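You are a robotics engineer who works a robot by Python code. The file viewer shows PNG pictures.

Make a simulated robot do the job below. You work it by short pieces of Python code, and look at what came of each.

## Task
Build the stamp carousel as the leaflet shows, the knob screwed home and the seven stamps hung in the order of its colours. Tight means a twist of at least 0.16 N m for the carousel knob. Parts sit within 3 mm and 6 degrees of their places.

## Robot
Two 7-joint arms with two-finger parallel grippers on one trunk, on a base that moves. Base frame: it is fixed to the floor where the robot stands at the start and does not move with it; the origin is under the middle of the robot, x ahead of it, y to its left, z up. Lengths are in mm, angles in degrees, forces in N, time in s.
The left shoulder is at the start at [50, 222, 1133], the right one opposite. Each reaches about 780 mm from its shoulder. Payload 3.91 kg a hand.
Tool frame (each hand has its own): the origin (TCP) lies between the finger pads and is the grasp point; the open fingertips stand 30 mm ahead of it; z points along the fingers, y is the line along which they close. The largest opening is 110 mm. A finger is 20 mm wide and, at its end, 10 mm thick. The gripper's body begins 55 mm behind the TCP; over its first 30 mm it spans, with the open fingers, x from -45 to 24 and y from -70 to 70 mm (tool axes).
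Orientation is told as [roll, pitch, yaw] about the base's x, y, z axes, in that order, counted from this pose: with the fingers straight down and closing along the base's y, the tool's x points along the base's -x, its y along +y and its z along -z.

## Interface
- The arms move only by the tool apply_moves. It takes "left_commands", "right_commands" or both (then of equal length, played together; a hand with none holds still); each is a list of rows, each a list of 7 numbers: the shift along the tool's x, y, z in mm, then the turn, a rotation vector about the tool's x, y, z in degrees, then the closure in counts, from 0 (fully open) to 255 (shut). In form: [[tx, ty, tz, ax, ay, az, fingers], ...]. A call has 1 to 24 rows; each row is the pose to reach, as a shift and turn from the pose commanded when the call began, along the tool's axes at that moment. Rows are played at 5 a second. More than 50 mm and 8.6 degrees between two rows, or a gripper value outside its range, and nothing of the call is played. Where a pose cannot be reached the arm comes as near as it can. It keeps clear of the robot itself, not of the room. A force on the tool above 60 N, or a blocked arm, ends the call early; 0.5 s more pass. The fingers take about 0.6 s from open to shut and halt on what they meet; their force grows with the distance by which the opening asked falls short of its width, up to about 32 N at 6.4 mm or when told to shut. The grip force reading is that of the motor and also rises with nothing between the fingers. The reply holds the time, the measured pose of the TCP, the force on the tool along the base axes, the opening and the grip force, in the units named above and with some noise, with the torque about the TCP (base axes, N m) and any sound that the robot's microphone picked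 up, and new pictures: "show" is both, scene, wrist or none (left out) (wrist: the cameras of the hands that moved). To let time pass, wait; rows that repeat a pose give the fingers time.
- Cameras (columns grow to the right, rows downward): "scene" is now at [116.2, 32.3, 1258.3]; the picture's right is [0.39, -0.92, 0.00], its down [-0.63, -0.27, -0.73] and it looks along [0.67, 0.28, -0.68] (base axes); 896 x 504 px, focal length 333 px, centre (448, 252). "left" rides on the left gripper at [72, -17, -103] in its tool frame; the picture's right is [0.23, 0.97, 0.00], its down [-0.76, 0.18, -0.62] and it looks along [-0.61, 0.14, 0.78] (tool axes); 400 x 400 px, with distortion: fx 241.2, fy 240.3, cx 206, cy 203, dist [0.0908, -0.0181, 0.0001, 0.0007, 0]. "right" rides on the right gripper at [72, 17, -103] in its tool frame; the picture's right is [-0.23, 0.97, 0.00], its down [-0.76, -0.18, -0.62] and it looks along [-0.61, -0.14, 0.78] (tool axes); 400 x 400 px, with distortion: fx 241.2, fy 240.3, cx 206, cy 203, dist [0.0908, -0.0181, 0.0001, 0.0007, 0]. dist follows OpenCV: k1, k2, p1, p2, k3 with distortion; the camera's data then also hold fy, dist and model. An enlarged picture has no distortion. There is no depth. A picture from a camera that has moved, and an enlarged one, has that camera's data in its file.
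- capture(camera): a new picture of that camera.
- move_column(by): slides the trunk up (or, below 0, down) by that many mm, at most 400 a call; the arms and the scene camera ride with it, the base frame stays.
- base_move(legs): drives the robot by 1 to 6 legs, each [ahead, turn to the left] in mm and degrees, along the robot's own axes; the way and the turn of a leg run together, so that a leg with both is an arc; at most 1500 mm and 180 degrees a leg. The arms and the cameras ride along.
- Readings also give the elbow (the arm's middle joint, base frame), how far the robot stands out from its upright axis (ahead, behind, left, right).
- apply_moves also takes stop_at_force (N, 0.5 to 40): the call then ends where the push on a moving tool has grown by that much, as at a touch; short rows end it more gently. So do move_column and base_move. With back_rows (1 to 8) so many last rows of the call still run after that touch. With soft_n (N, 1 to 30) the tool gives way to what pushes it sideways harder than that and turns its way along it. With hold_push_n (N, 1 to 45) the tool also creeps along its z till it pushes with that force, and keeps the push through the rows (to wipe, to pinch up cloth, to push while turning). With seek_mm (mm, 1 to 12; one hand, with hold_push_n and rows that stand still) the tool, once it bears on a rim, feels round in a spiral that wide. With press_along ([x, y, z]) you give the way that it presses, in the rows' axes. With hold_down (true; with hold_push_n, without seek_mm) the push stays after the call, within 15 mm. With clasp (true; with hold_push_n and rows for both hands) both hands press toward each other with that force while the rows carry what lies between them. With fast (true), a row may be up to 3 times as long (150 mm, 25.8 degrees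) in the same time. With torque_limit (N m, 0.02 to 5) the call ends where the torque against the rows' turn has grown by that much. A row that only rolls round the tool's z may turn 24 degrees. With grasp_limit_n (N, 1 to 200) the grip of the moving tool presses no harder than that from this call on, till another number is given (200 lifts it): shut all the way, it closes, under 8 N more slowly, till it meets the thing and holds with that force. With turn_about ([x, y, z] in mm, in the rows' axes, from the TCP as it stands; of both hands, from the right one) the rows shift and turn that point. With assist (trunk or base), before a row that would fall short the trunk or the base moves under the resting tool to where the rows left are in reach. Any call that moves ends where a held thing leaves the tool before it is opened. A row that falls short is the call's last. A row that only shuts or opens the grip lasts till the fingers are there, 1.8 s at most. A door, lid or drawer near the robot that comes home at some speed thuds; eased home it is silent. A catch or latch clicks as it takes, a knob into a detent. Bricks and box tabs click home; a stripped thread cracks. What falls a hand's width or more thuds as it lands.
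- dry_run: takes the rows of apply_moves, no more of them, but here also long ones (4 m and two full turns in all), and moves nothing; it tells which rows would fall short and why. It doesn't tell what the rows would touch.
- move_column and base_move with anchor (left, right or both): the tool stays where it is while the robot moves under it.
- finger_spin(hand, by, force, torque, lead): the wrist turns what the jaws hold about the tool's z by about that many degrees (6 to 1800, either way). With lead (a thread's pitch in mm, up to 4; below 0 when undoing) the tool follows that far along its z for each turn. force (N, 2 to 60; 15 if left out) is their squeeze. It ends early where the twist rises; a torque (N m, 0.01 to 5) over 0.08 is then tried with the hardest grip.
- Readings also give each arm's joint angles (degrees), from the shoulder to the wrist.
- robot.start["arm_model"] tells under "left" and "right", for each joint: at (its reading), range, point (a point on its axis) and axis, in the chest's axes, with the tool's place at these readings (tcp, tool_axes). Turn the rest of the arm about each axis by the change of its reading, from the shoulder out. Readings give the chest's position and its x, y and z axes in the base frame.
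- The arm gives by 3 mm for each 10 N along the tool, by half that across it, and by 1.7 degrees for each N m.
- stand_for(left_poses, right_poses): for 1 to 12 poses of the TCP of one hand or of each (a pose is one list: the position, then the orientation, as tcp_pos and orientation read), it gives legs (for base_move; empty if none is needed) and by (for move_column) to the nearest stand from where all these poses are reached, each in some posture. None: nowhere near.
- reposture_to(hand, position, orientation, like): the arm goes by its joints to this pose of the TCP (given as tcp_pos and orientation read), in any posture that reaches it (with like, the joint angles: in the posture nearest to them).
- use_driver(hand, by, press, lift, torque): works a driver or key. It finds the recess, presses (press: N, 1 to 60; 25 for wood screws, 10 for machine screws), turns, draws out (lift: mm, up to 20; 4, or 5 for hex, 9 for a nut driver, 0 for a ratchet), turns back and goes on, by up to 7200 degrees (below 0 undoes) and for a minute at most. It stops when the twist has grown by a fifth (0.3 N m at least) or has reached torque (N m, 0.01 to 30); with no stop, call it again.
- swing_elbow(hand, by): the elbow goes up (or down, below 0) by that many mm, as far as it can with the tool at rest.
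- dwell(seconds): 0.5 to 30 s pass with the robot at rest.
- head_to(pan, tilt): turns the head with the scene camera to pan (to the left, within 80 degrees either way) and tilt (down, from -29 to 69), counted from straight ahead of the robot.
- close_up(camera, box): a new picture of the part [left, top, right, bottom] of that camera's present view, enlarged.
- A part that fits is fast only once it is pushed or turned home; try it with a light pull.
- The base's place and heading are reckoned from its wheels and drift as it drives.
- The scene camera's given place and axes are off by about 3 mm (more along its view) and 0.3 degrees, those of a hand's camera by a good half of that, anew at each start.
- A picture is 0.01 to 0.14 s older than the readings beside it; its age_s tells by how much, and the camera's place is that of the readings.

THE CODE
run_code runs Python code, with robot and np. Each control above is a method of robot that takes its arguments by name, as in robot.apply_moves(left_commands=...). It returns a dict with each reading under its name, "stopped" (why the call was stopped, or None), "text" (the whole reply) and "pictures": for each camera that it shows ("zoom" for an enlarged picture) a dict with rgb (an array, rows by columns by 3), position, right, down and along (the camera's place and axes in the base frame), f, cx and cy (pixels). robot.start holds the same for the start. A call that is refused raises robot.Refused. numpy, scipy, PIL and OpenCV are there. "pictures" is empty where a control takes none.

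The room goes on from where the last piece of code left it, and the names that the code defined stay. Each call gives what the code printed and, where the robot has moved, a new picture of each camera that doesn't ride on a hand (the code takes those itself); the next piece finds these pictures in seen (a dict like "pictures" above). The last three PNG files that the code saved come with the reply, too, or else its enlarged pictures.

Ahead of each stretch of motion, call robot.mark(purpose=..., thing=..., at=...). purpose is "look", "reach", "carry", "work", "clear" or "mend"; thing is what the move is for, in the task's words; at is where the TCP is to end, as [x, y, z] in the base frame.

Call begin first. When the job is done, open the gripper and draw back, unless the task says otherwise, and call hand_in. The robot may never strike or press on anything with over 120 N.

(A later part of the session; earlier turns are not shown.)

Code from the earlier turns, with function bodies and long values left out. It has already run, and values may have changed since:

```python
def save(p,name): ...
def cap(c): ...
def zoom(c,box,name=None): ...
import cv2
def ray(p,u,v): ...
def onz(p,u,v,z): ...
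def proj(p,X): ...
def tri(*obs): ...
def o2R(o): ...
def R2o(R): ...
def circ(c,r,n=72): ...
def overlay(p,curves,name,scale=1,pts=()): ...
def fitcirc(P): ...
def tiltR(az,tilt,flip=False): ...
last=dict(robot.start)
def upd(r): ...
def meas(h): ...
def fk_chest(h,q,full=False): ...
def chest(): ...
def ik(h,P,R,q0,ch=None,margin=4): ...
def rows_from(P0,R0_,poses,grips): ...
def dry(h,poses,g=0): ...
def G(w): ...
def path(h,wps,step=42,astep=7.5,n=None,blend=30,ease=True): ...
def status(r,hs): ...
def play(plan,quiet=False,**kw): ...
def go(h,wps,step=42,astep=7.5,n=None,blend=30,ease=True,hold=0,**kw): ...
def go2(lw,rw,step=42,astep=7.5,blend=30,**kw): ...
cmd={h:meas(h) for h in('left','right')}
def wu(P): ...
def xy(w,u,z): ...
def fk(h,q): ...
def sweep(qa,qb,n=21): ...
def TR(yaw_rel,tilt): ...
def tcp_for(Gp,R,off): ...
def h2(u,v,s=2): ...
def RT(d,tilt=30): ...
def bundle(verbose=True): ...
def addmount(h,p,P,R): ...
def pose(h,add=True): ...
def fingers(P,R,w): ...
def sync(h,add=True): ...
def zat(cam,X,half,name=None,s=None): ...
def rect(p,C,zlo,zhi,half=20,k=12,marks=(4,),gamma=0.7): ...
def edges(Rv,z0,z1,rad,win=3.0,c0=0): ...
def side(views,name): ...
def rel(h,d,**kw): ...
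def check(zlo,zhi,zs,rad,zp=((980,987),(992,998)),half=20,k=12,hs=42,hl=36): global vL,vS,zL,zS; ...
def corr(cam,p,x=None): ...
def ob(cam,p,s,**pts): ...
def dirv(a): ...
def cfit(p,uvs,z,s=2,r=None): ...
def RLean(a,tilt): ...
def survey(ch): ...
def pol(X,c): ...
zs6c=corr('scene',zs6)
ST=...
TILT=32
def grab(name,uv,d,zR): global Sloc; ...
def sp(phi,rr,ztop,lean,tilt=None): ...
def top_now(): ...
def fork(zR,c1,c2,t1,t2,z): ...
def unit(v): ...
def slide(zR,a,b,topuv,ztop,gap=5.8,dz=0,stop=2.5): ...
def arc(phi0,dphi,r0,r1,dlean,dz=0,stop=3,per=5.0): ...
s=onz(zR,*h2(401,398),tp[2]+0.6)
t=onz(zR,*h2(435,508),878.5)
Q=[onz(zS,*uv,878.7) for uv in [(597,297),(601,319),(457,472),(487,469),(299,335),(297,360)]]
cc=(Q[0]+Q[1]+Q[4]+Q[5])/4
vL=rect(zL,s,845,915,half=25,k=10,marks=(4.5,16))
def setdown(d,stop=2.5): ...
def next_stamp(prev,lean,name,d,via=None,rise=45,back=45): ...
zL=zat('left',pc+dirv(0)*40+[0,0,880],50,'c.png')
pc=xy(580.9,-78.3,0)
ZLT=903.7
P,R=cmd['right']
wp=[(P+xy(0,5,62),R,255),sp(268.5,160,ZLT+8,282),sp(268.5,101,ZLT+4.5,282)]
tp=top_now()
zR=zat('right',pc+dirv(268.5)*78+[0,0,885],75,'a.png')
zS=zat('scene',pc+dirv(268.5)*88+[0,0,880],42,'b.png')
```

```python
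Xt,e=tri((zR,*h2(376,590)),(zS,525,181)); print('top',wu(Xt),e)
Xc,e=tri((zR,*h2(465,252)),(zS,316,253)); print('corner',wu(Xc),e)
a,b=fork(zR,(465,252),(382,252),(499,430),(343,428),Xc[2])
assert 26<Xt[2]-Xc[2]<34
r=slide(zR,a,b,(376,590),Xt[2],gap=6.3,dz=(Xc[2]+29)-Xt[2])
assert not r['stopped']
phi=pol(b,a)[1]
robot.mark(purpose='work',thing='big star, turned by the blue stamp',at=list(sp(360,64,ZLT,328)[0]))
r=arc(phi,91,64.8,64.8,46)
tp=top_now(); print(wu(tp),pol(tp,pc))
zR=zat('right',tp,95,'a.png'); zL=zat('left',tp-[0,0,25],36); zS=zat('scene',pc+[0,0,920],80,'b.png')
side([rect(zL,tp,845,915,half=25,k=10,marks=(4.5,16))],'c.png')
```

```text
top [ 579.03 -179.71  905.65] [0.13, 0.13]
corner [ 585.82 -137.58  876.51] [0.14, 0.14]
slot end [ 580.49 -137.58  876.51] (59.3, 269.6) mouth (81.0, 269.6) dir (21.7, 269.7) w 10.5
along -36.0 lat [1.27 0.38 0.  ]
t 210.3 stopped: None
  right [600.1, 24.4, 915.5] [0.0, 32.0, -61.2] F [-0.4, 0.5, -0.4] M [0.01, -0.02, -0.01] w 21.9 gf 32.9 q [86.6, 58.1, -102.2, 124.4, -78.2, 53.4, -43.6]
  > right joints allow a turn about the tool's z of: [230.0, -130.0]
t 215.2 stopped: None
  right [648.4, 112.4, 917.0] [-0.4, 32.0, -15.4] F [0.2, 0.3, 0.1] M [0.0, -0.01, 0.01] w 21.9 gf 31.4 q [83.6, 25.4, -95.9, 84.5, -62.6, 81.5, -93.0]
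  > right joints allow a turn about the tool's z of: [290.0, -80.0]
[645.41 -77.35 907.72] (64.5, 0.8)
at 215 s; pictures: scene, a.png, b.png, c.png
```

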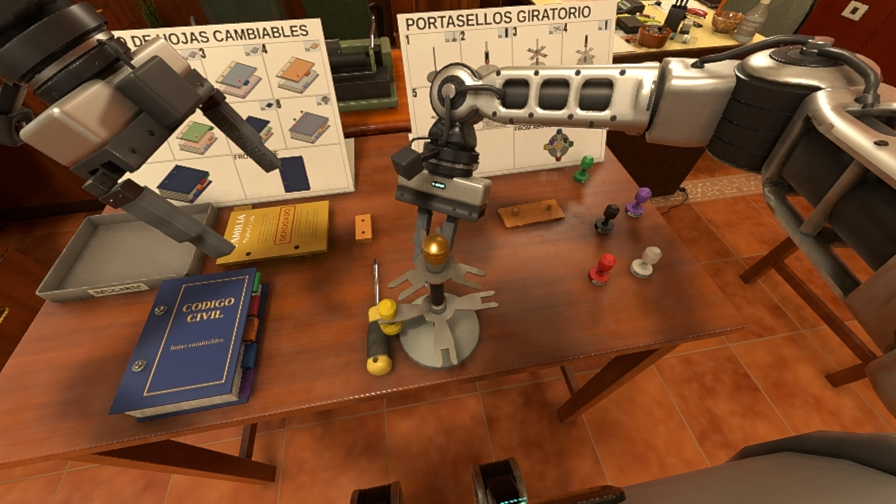

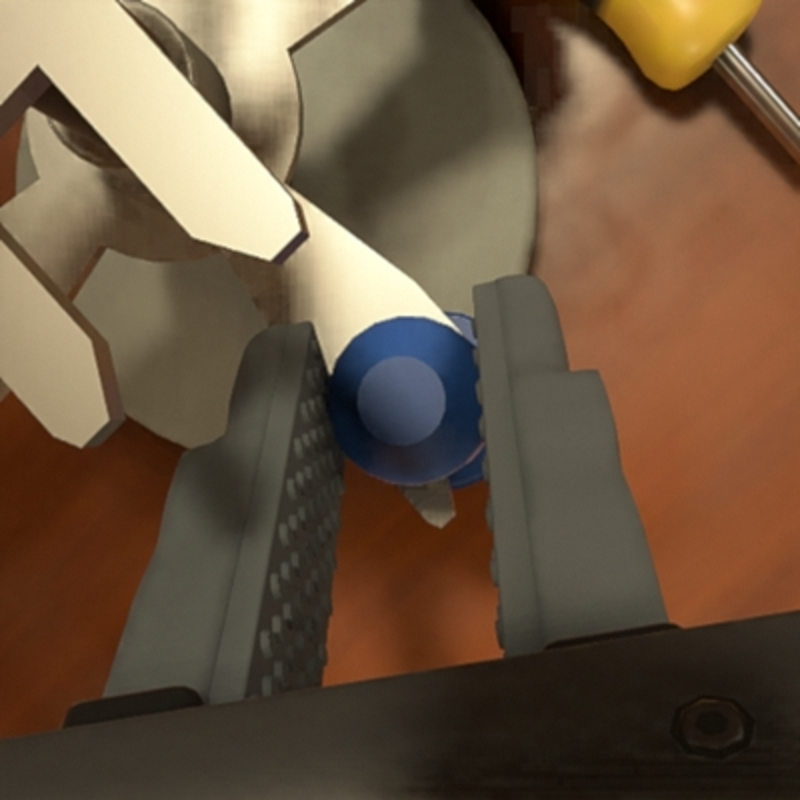

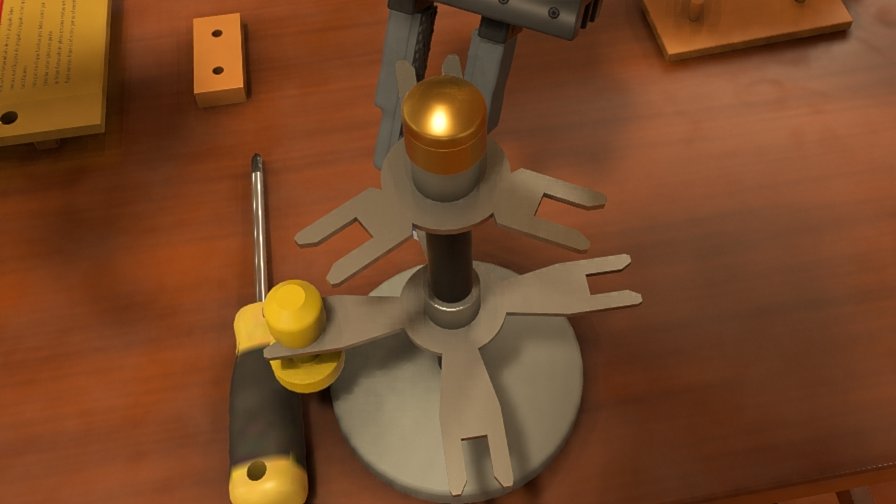

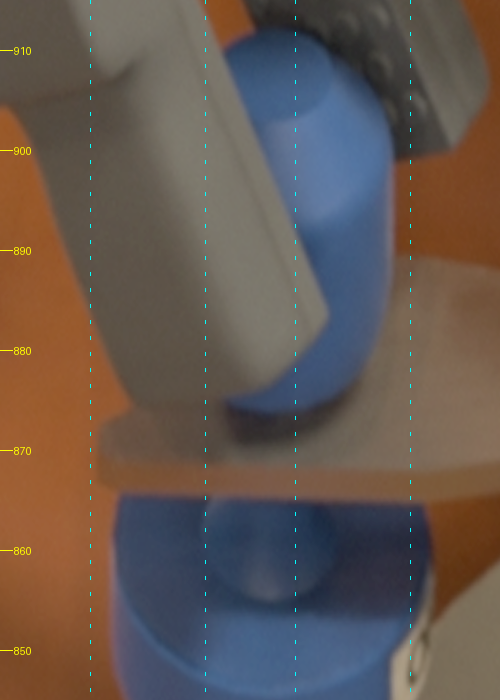

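```python
print('leaflet edge',wu(onz(zs6c,401,47,805)),wu(onz(zs6c,200,72,805)))
robot.mark(purpose='carry',thing='blue stamp',at=list(cmd['right'][0]+xy(1,0,-3)))
r=setdown(xy(1.0,-0.3,-3.3))
zR=next_stamp('blue',328,'green',20,rise=35)
zS=zat('scene',pc+[0,0,920],80,'b.png'); zL=zat('left',pc+dirv(45)*40+[0,0,880],66,'c.png')
```

```text
leaflet edge [ 924.03 -512.2   805.  ] [ 921.18 -340.13  805.  ]
t 216.0 stopped: None
  right [649.8, 112.0, 912.5] [-0.4, 32.0, -15.4] F [0.7, 0.1, 0.1] M [0.01, 0.0, 0.02] w 21.9 gf 32.2 q [83.3, 25.3, -96.0, 84.1, -62.8, 81.3, -93.4]
  > right joints allow a turn about the tool's z of: [290.0, -80.0]
t 221.0 stopped: None
  right [953.4, -165.1, 909.2] [0.1, 31.7, -143.0] F [-0.5, -0.2, 0.9] M [-0.02, 0.05, 0.01] w 41.7 gf 0.2 q [83.1, 54.9, -96.4, 63.6, -80.2, 46.5, -15.2]
  > right joints allow a turn about the tool's z of: [190.0, -150.0]
at 221 s; pictures: scene, a.png, b.png, c.png
```

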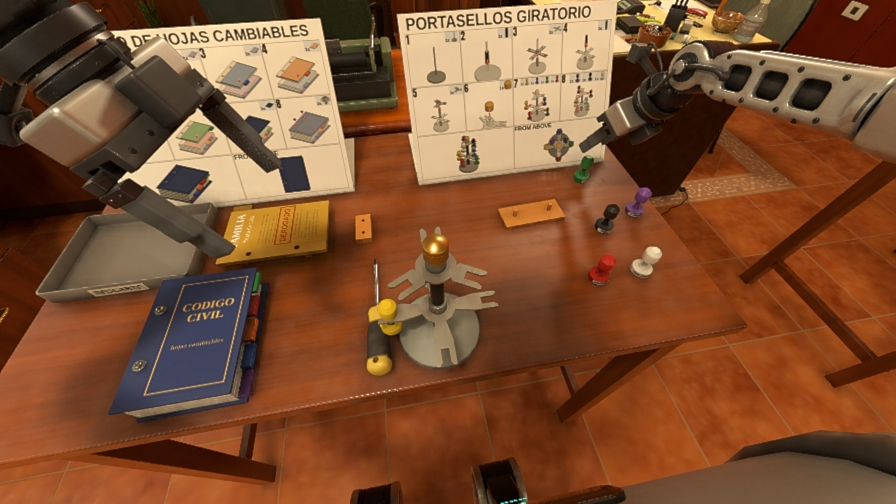

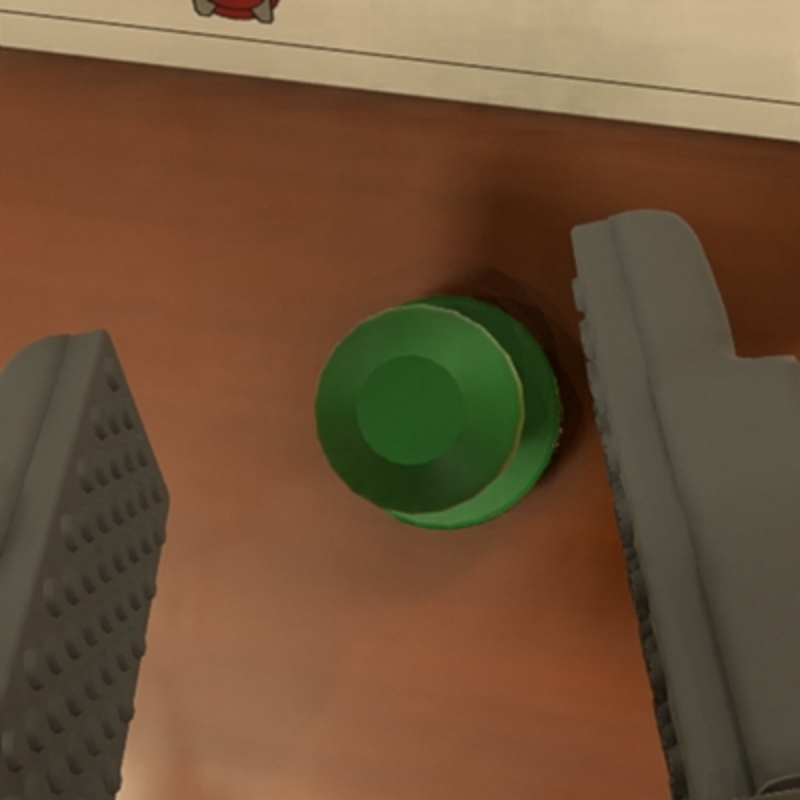

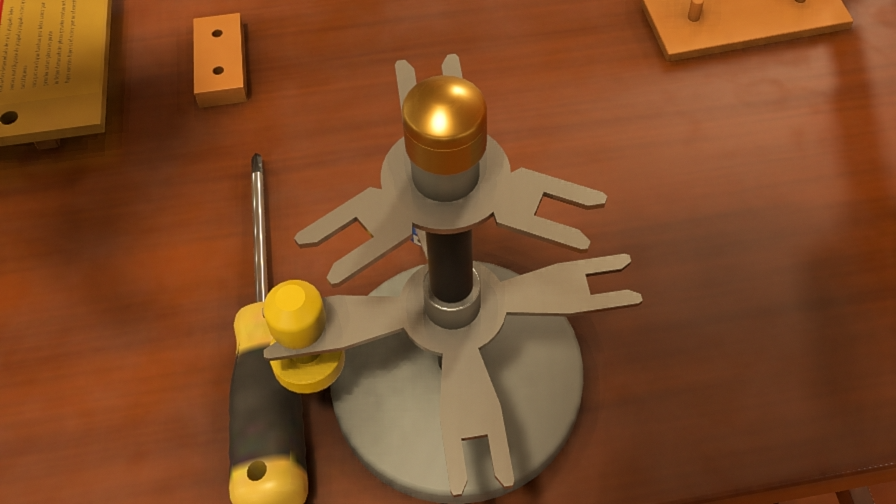

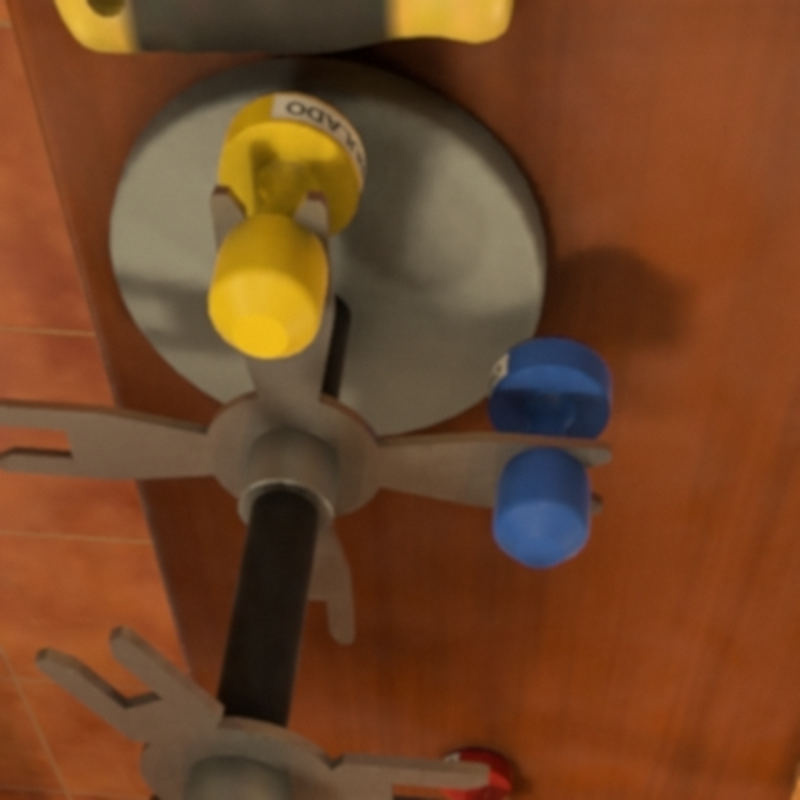

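```python
zleaf=zoom('right',[120,0,260,125]); overlay(zleaf,[],'c.png',2)
zH=grab('green',(410,410),20,zR)
P,R=cmd['right']
robot.mark(purpose='carry',thing='green stamp',at=list(sp(270,64,ZLT,282)[0]))
wp=[(P+xy(-12,5,70),R,255),sp(273,165,ZLT+14,276),sp(270,101,ZLT+4.5,282)]
print(dry('right',[(w[0],w[1]) for w in wp],255))
r=go('right',wp,step=42,astep=8,blend=25)
tp=top_now(); print(wu(tp),pol(tp,pc))
zR=zat('right',pc+dirv(270)*78+[0,0,885],75,'a.png')
zS=zat('scene',pc+dirv(270)*88+[0,0,880],42,'b.png')
overlay(zleaf,[],'c.png',2)
```

```text
green [ 873.94 -433.44  859.5 ]
err [ 0.35 -0.46  0.26] [0.1, 0.2, -0.6]
t 223.1 stopped: None
  right [956.3, -164.7, 868.5] [-0.2, 32.3, -143.1] F [0.0, 0.0, 0.4] M [-0.04, 0.03, -0.01] w 22.2 gf 32.3 q [81.3, 52.1, -102.1, 59.0, -73.6, 40.0, -19.9]
  > right joints allow a turn about the tool's z of: [210.0, -150.0]
top in tool [ 2.1  -0.5  12.33]
every row is in reach
t 226.3 stopped: None
  right [612.7, -8.8, 916.0] [-0.1, 31.5, -60.9] F [0.0, 0.3, 0.4] M [-0.02, 0.0, 0.0] w 22.2 gf 32.0 q [81.6, 64.4, -97.0, 123.6, -76.8, 57.9, -50.7]
  > right joints allow a turn about the tool's z of: [240.0, -120.0]
[ 581.53 -178.9   907.63] (100.6, 270.4)
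at 226 s; pictures: scene, a.png, b.png, c.png
```

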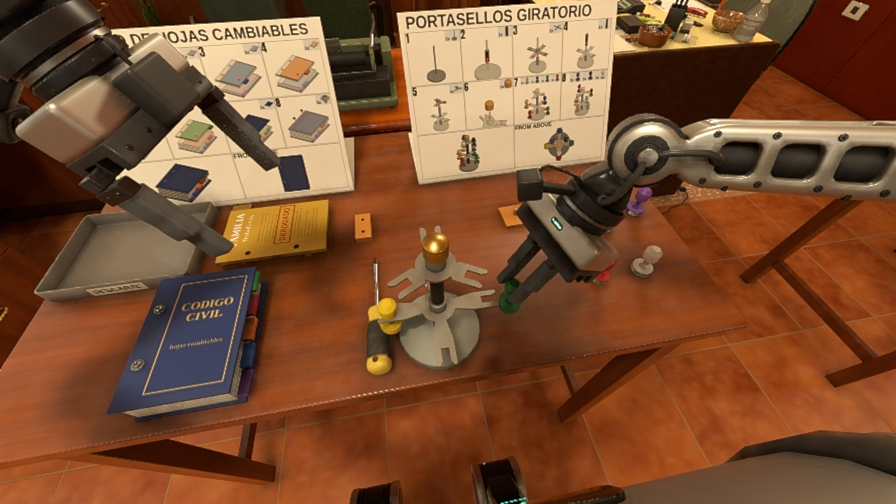

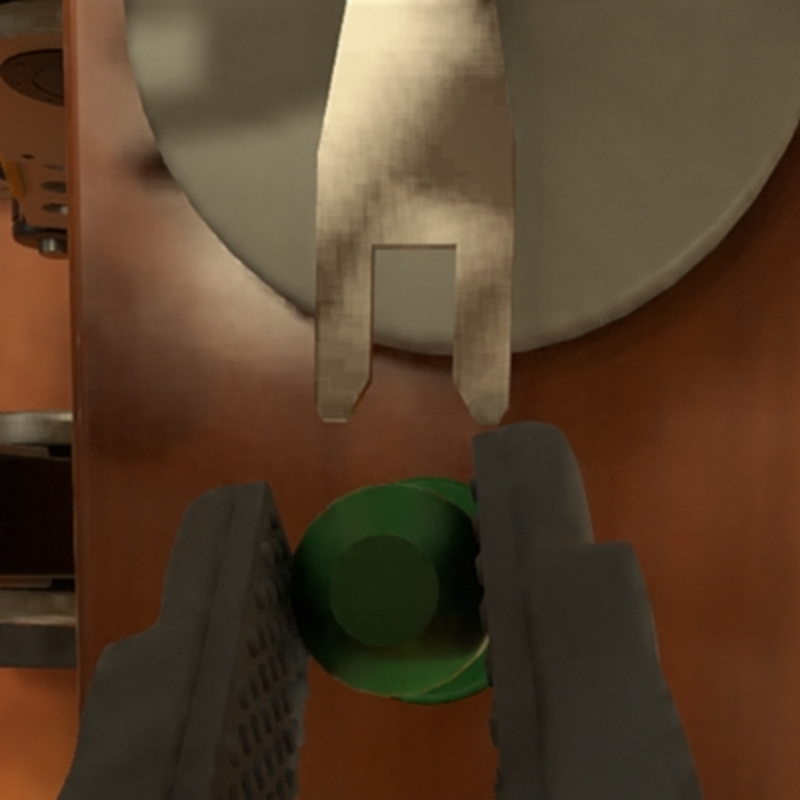

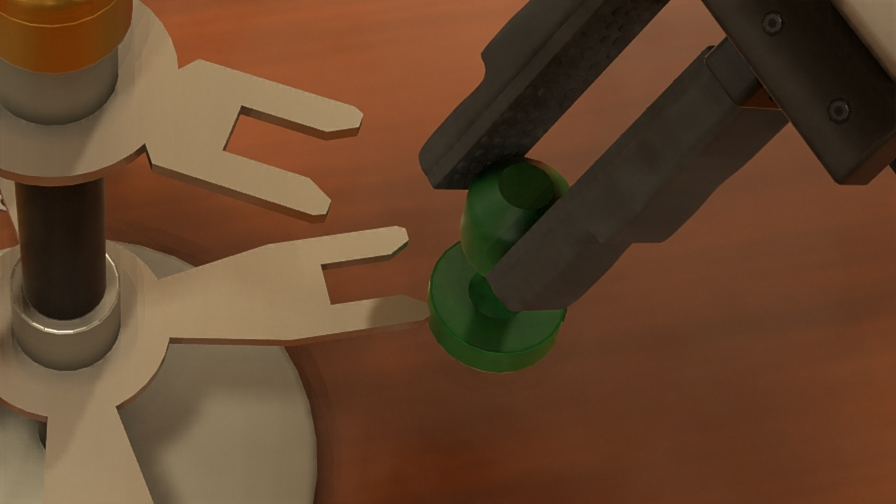

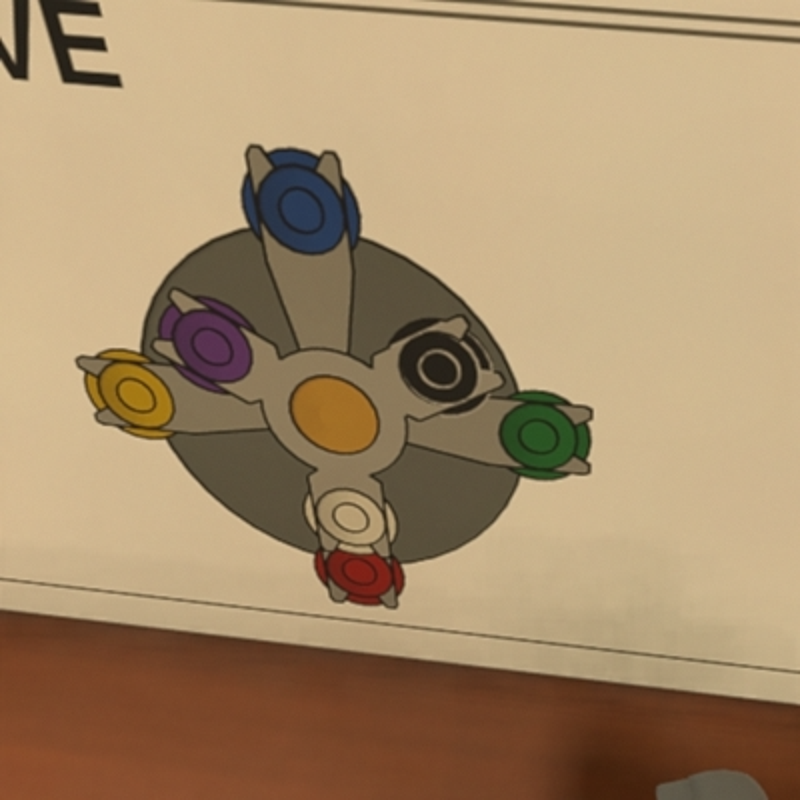

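```python
Hm,_=cv2.findHomography(np.array([(300,210),(539,437),(359,571),(135,395),(335,415)],float),np.array([(0,64),(64,0),(0,-64),(-64,0),(0,0)],float))
print(cv2.perspectiveTransform(np.array([[(254,145),(331,153),(592,413),(591,469),(351,517),(439,370),(212,347)]],float),Hm))
Xt,e=tri((zR,*h2(384,589)),(zS,526,186)); print('top',wu(Xt),e)
Xc,e=tri((zR,*h2(457,244)),(zS,321,265)); print('corner',wu(Xc),e)
a,b=fork(zR,(457,244),(373,244),(490,422),(334,421),Xc[2])
assert 26<Xt[2]-Xc[2]<34
r=slide(zR,a,b,(384,589),Xt[2],gap=6.6,dz=(Xc[2]+29)-Xt[2])
assert not r['stopped']
phi=pol(b,a)[1]
robot.mark(purpose='work',thing='big star, turned by the green stamp',at=list(sp(360,64,ZLT,328)[0]))
r=arc(phi,90.5,65,65.8,46)
tp=top_now(); print(wu(tp),pol(tp,pc))
zR=zat('right',tp,95,'a.png'); zL=zat('left',tp-[0,0,25],36); zS=zat('scene',pc+[0,0,920],80,'b.png')
side([rect(zL,tp,845,915,half=25,k=10,marks=(4.5,16))],'c.png')
```

```text
[[[ -9.62  79.98]
  [ 10.57  79.62]
  [ 79.92  10.32]
  [ 80.26  -9.91]
  [  0.13 -39.84]
  [ 34.39  19.68]
  [-34.5   19.78]]]
top [ 581.43 -179.58  905.58] [0.07, 0.07]
corner [ 586.07 -137.19  877.  ] [0.25, 0.25]
slot end [ 580.91 -136.89  877.  ] (58.6, 270.0) mouth (80.3, 269.9) dir (21.7, 269.6) w 10.6
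along -36.0 lat [-0.79 -0.24  0.  ]
t 228.3 stopped: None
  right [602.5, 25.7, 916.1] [-0.1, 31.5, -61.1] F [-0.3, 0.3, 0.2] M [-0.02, 0.0, 0.0] w 22.2 gf 31.2 q [81.5, 57.9, -96.7, 123.8, -80.4, 56.2, -42.8]
  > right joints allow a turn about the tool's z of: [230.0, -130.0]
t 233.1 stopped: None
  right [650.1, 112.6, 918.7] [-0.1, 31.8, -14.9] F [-0.3, -0.7, -0.4] M [-0.03, 0.04, -0.03] w 22.2 gf 31.7 q [84.7, 25.3, -96.9, 84.4, -61.6, 81.2, -93.7]
  > right joints allow a turn about the tool's z of: [290.0, -80.0]
[646.98 -77.5  908.49] (66.1, 0.7)
at 233 s; pictures: scene, a.png, b.png, c.png
```

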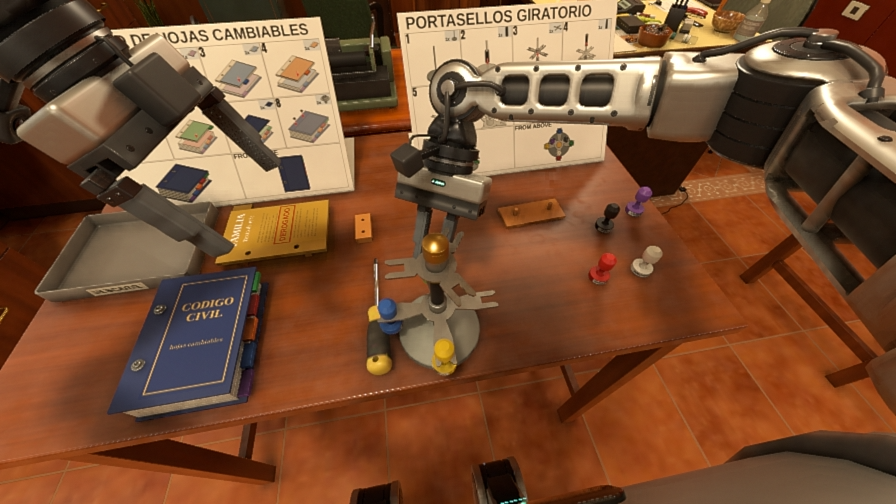

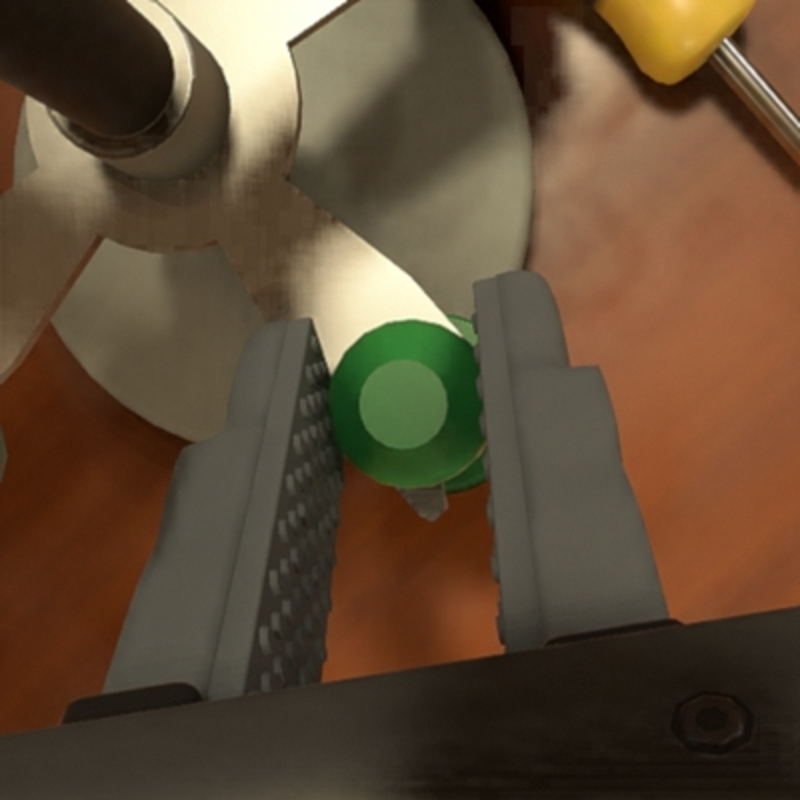

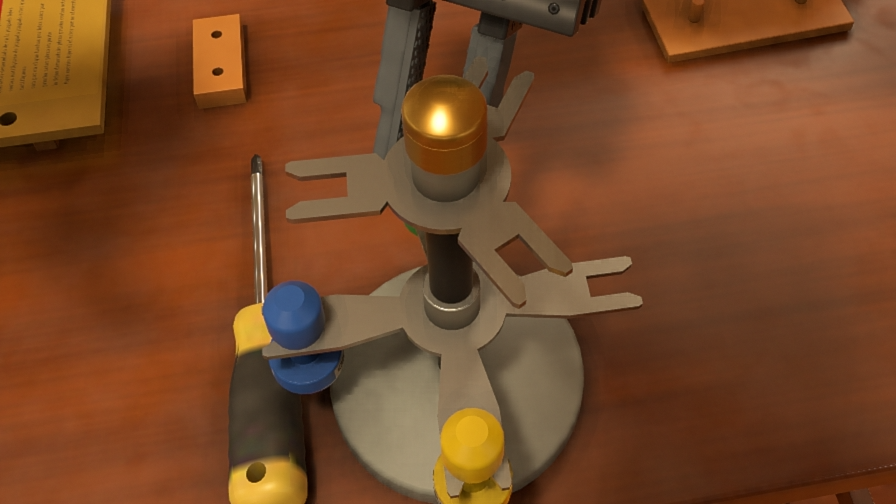

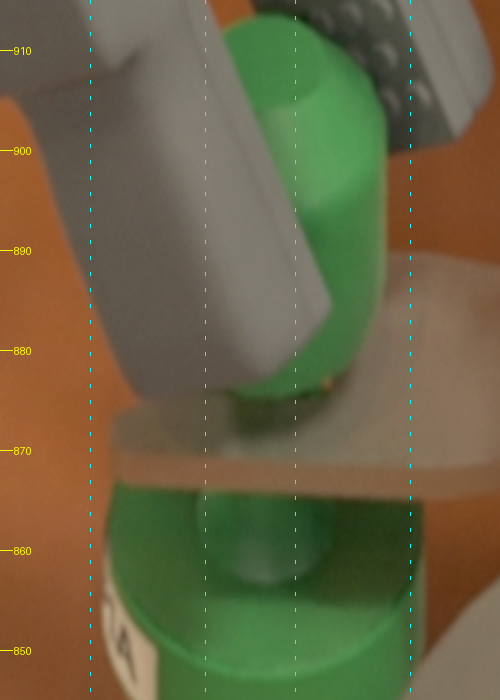

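```python
robot.mark(purpose='carry',thing='green stamp',at=list(cmd['right'][0]+xy(-0.7,0,-4.3)))
r=setdown(xy(-0.7,-0.3,-4.3))
zR=next_stamp('green',328,'red',100,rise=35)
zS=zat('scene',pc+[0,0,910],85,'b.png'); zL=zat('left',pc+dirv(45)*20+[0,0,880],75,'c.png')
```

```text
t 233.8 stopped: None
  right [650.4, 112.7, 913.4] [0.0, 31.8, -15.0] F [-0.1, 0.5, -0.2] M [-0.01, -0.02, -0.01] w 22.2 gf 32.4 q [84.2, 25.2, -97.0, 84.2, -62.0, 80.8, -93.9]
  > right joints allow a turn about the tool's z of: [290.0, -80.0]
t 236.8 stopped: None
  right [713.4, -166.5, 909.6] [0.0, 31.8, -62.9] F [-0.1, 0.1, 0.1] M [0.03, -0.02, -0.04] w 42.0 gf 0.0 q [79.6, 78.1, -93.8, 98.3, -61.4, 72.8, -88.2]
  > right joints allow a turn about the tool's z of: [260.0, -80.0]
at 237 s; pictures: scene, a.png, b.png, c.png
```

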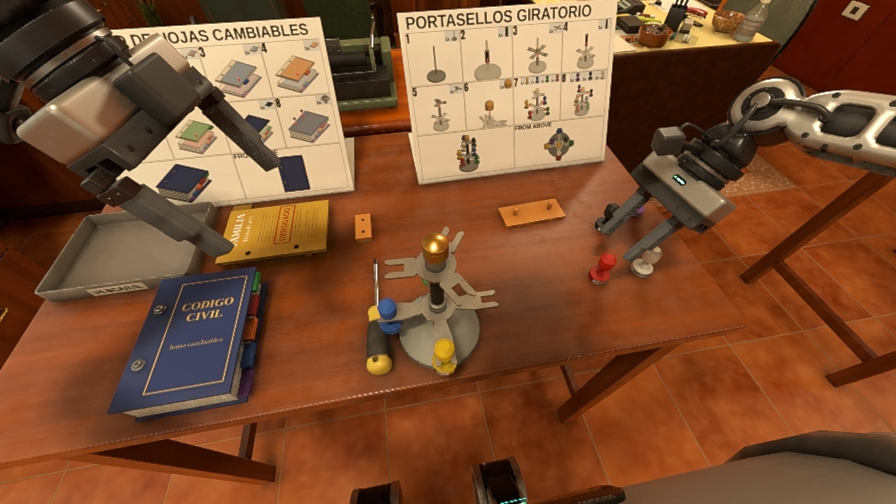

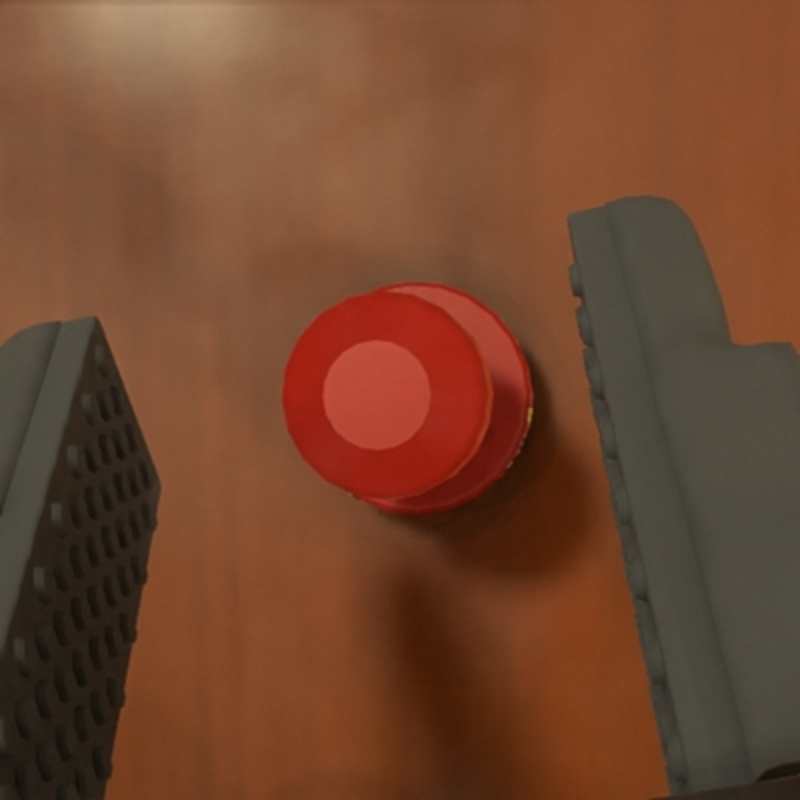

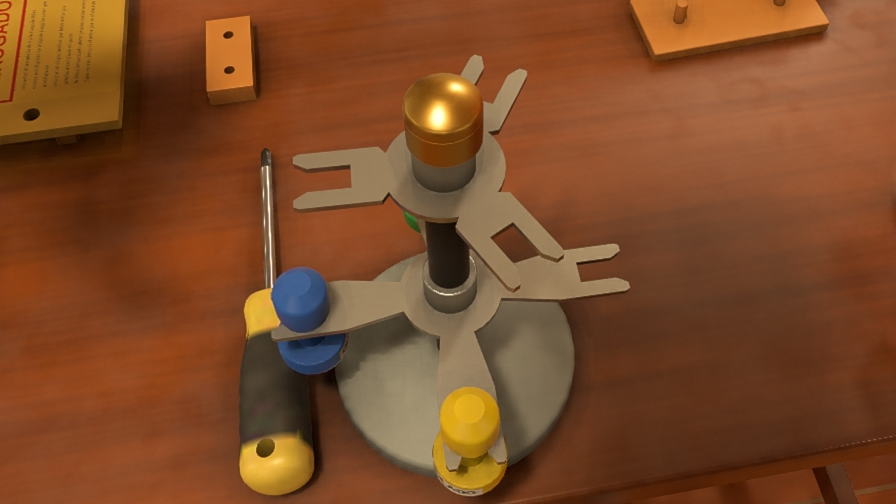

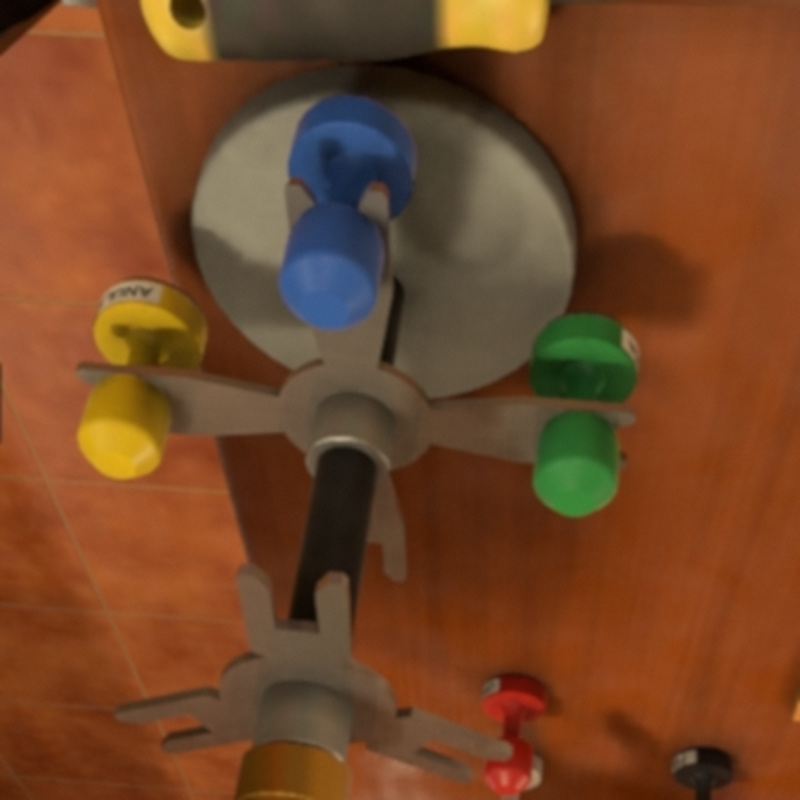

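```python
zH=grab('red',(377,395),100,zR)
P,R=cmd['right']
robot.mark(purpose='carry',thing='red stamp',at=list(sp(269,64,ZLT,282)[0]))
wp=[(P+xy(-5,15,50),R,255),sp(270,160,ZLT+7,282),sp(269,101,ZLT+4.5,282)]
r=go('right',wp,step=40,blend=22)
tp=top_now(); print(wu(tp),pol(tp,pc))
zR=zat('right',pc+dirv(270)*78+[0,0,885],75,'a.png')
zS=zat('scene',pc+dirv(270)*88+[0,0,880],42,'b.png')
```

```text
red [ 627.89 -356.63  859.5 ]
err [ 1.52 -1.44 -1.44] [-0.2, -0.5, -0.5]
t 238.7 stopped: None
  right [709.3, -164.6, 867.3] [-0.5, 32.0, -63.3] F [-0.9, -0.7, 0.5] M [-0.02, -0.01, -0.02] w 22.4 gf 31.2 q [74.4, 75.8, -95.5, 96.0, -62.0, 67.4, -91.2]
  > right joints allow a turn about the tool's z of: [270.0, -80.0]
top in tool [ 3.6  -0.5  12.22]
t 240.5 stopped: None
  right [612.3, -8.7, 915.9] [0.0, 32.2, -61.3] F [0.1, -0.6, -1.1] M [0.05, 0.01, 0.0] w 22.4 gf 32.5 q [76.7, 65.0, -91.6, 123.9, -77.9, 59.2, -50.3]
  > right joints allow a turn about the tool's z of: [240.0, -120.0]
[ 580.07 -177.02  907.66] (98.7, 269.5)
at 241 s; pictures: scene, a.png, b.png
```

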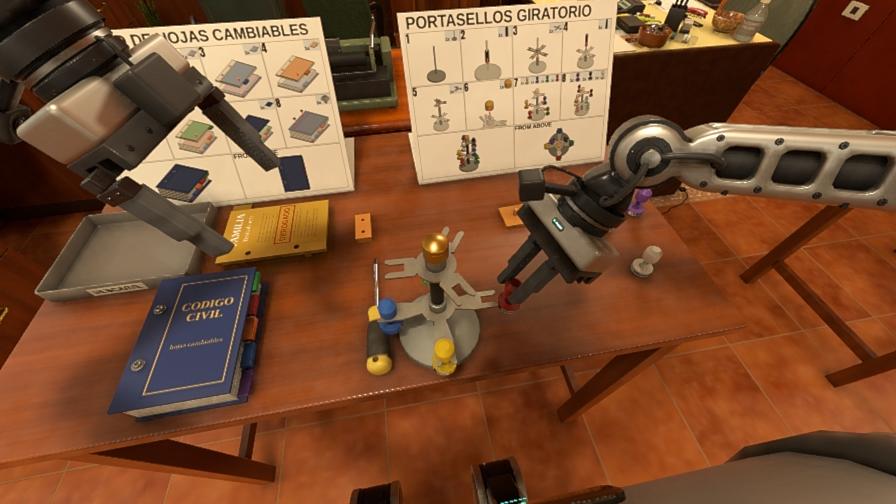

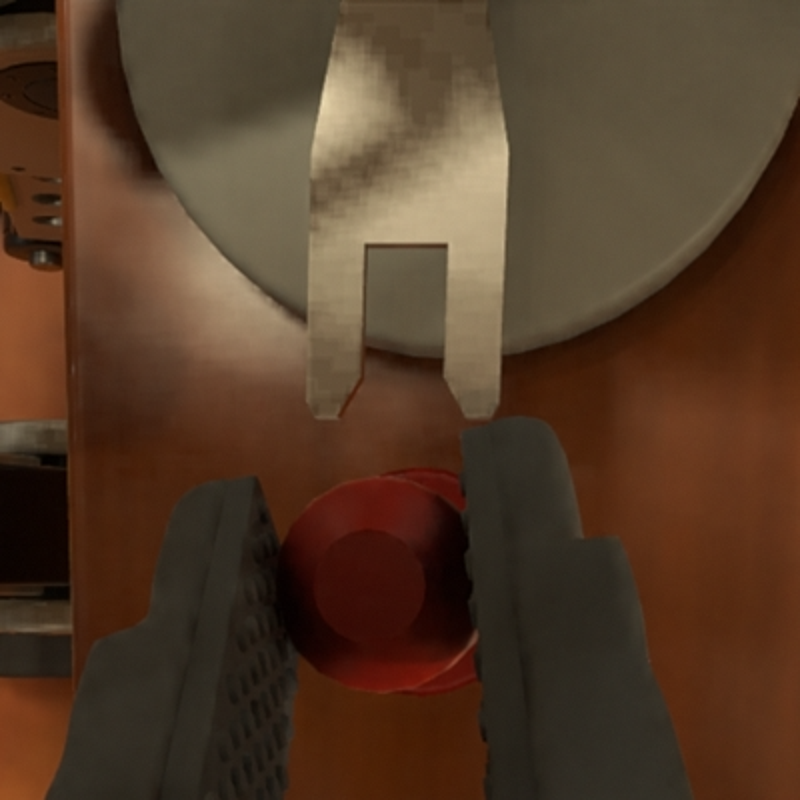

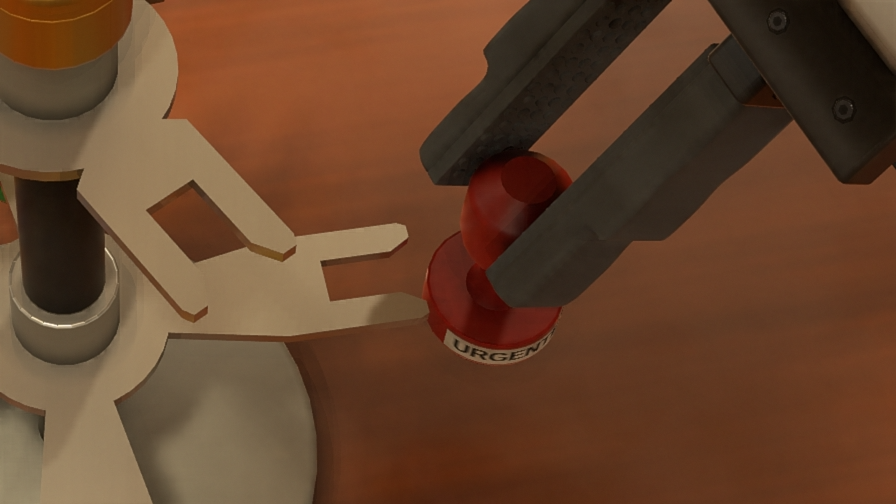

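```python
Xt,e=tri((zR,*h2(370,586)),(zS,527,180)); print('top',wu(Xt),e)
Xc,e=tri((zR,*h2(448,243)),(zS,320,261)); print('corner',wu(Xc),e)
a,b=fork(zR,(448,243),(365,243),(481,419),(326,418),Xc[2])
assert 26<Xt[2]-Xc[2]<34
r=slide(zR,a,b,(370,586),Xt[2],gap=5.9,dz=(Xc[2]+28.5)-Xt[2])
tp=top_now(); print(wu(tp),pol(tp,pc))
zR=zat('right',tp,95,'a.png'); zS=zat('scene',tp-[0,0,25],42,'b.png')
ZUT=ZLT+95.5
qr=np.array(last['right_joint angles'])
for phi,rr,lean in [(329,76,320),(329,40,320),(389,40,372),(269,76,278),(269,40,278)]:
    P_,R_,_=sp(phi,rr,ZUT+4,lean); q,e=ik('right',P_,R_,qr); print(phi,rr,lean,q.round(0),round(e,1))
```

```text
top [ 580.29 -179.11  908.12] [0.09, 0.09]
corner [ 585.44 -136.93  877.79] [0.11, 0.11]
slot end [ 580.3  -136.72  877.79] (58.4, 269.4) mouth (79.8, 269.4) dir (21.4, 269.4) w 10.4
along -36.4 lat [-0.47 -0.14  0.  ]
t 242.6 stopped: None
  right [600.8, 26.9, 915.7] [0.1, 32.2, -61.2] F [-0.2, 0.2, -0.3] M [-0.02, 0.01, -0.01] w 21.9 gf 31.7 q [76.5, 58.5, -91.7, 124.1, -82.1, 57.7, -42.6]
  > right joints allow a turn about the tool's z of: [230.0, -130.0]
[ 579.02 -141.97  907.05] (63.7, 268.3)
329 76 320 [ 86.  35. -82.  92. -61.  92. -81.] 0.0
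329 40 320 [ 86.  36. -82. 100. -61.  88. -75.] 0.0
389 40 372 [  89.   11.  -85.   79.  -64.  111. -117.] 0.0
269 76 278 [ 88.  63. -84. 128. -70.  67. -36.] 0.0
269 40 278 [ 88.  56. -85. 127. -73.  65. -29.] 0.0
at 243 s; pictures: scene, a.png, b.png
```

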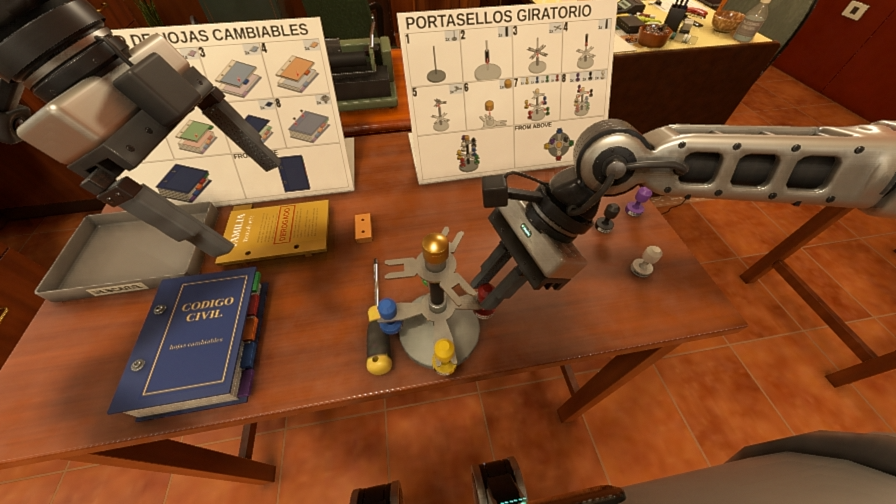

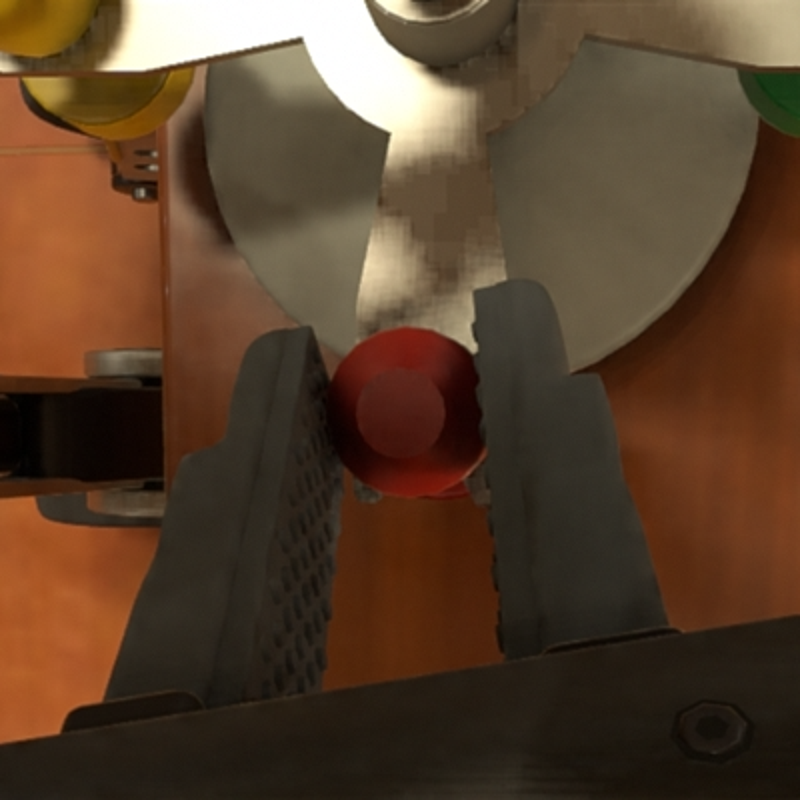

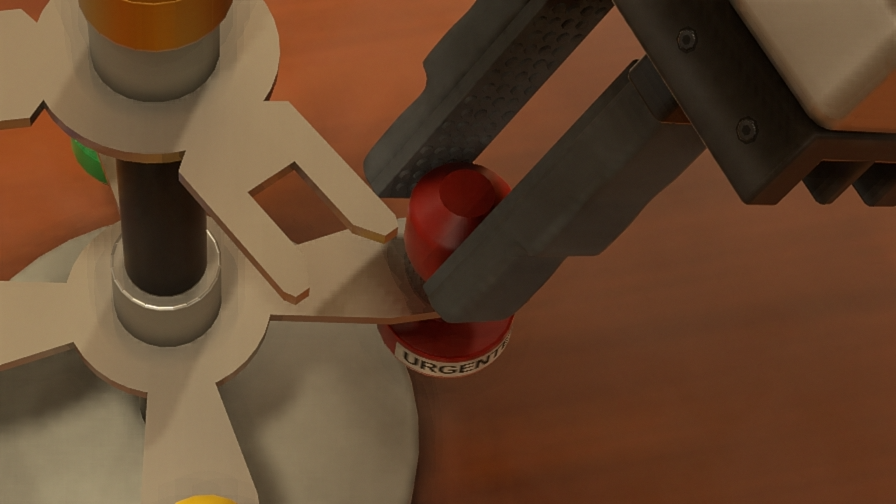

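```python
s=onz(zR,*h2(401,412),tp[2]+0.4); t=onz(zR,*h2(369,502),878); dd=(t-s)@dirv(269.2); print('tip beyond axis',dd)
adj=dirv(269.2)*np.clip(dd-15.8,-1.5,1.5)
robot.mark(purpose='carry',thing='red stamp',at=list(cmd['right'][0]+adj+[0,0,-3.5]))
r=setdown(adj+[0,0,-3.6])
TILT=22
zR=next_stamp('red',282,'purple',50,rise=30,back=55)
zS=zat('scene',pc+[0,0,910],85,'b.png'); zL=zat('left',pc+dirv(45)*20+[0,0,880],75,'c.png')
```

```text
tip beyond axis 14.967357170469196
t 243.4 stopped: None
  right [600.2, 26.7, 911.3] [0.1, 32.2, -61.2] F [-0.7, -0.7, 0.1] M [-0.04, -0.01, 0.0] w 21.9 gf 31.6 q [76.1, 58.2, -92.0, 123.8, -82.6, 57.3, -42.7]
  > right joints allow a turn about the tool's z of: [230.0, -130.0]
t 246.9 stopped: None
  right [873.4, -258.3, 911.4] [0.0, 22.2, -113.1] F [0.2, 0.9, -0.5] M [-0.05, -0.05, 0.05] w 42.0 gf 0.0 q [78.0, 68.0, -87.1, 66.3, -72.0, 67.7, -56.9]
  > right joints allow a turn about the tool's z of: [230.0, -110.0]
at 247 s; pictures: scene, a.png, b.png, c.png
```

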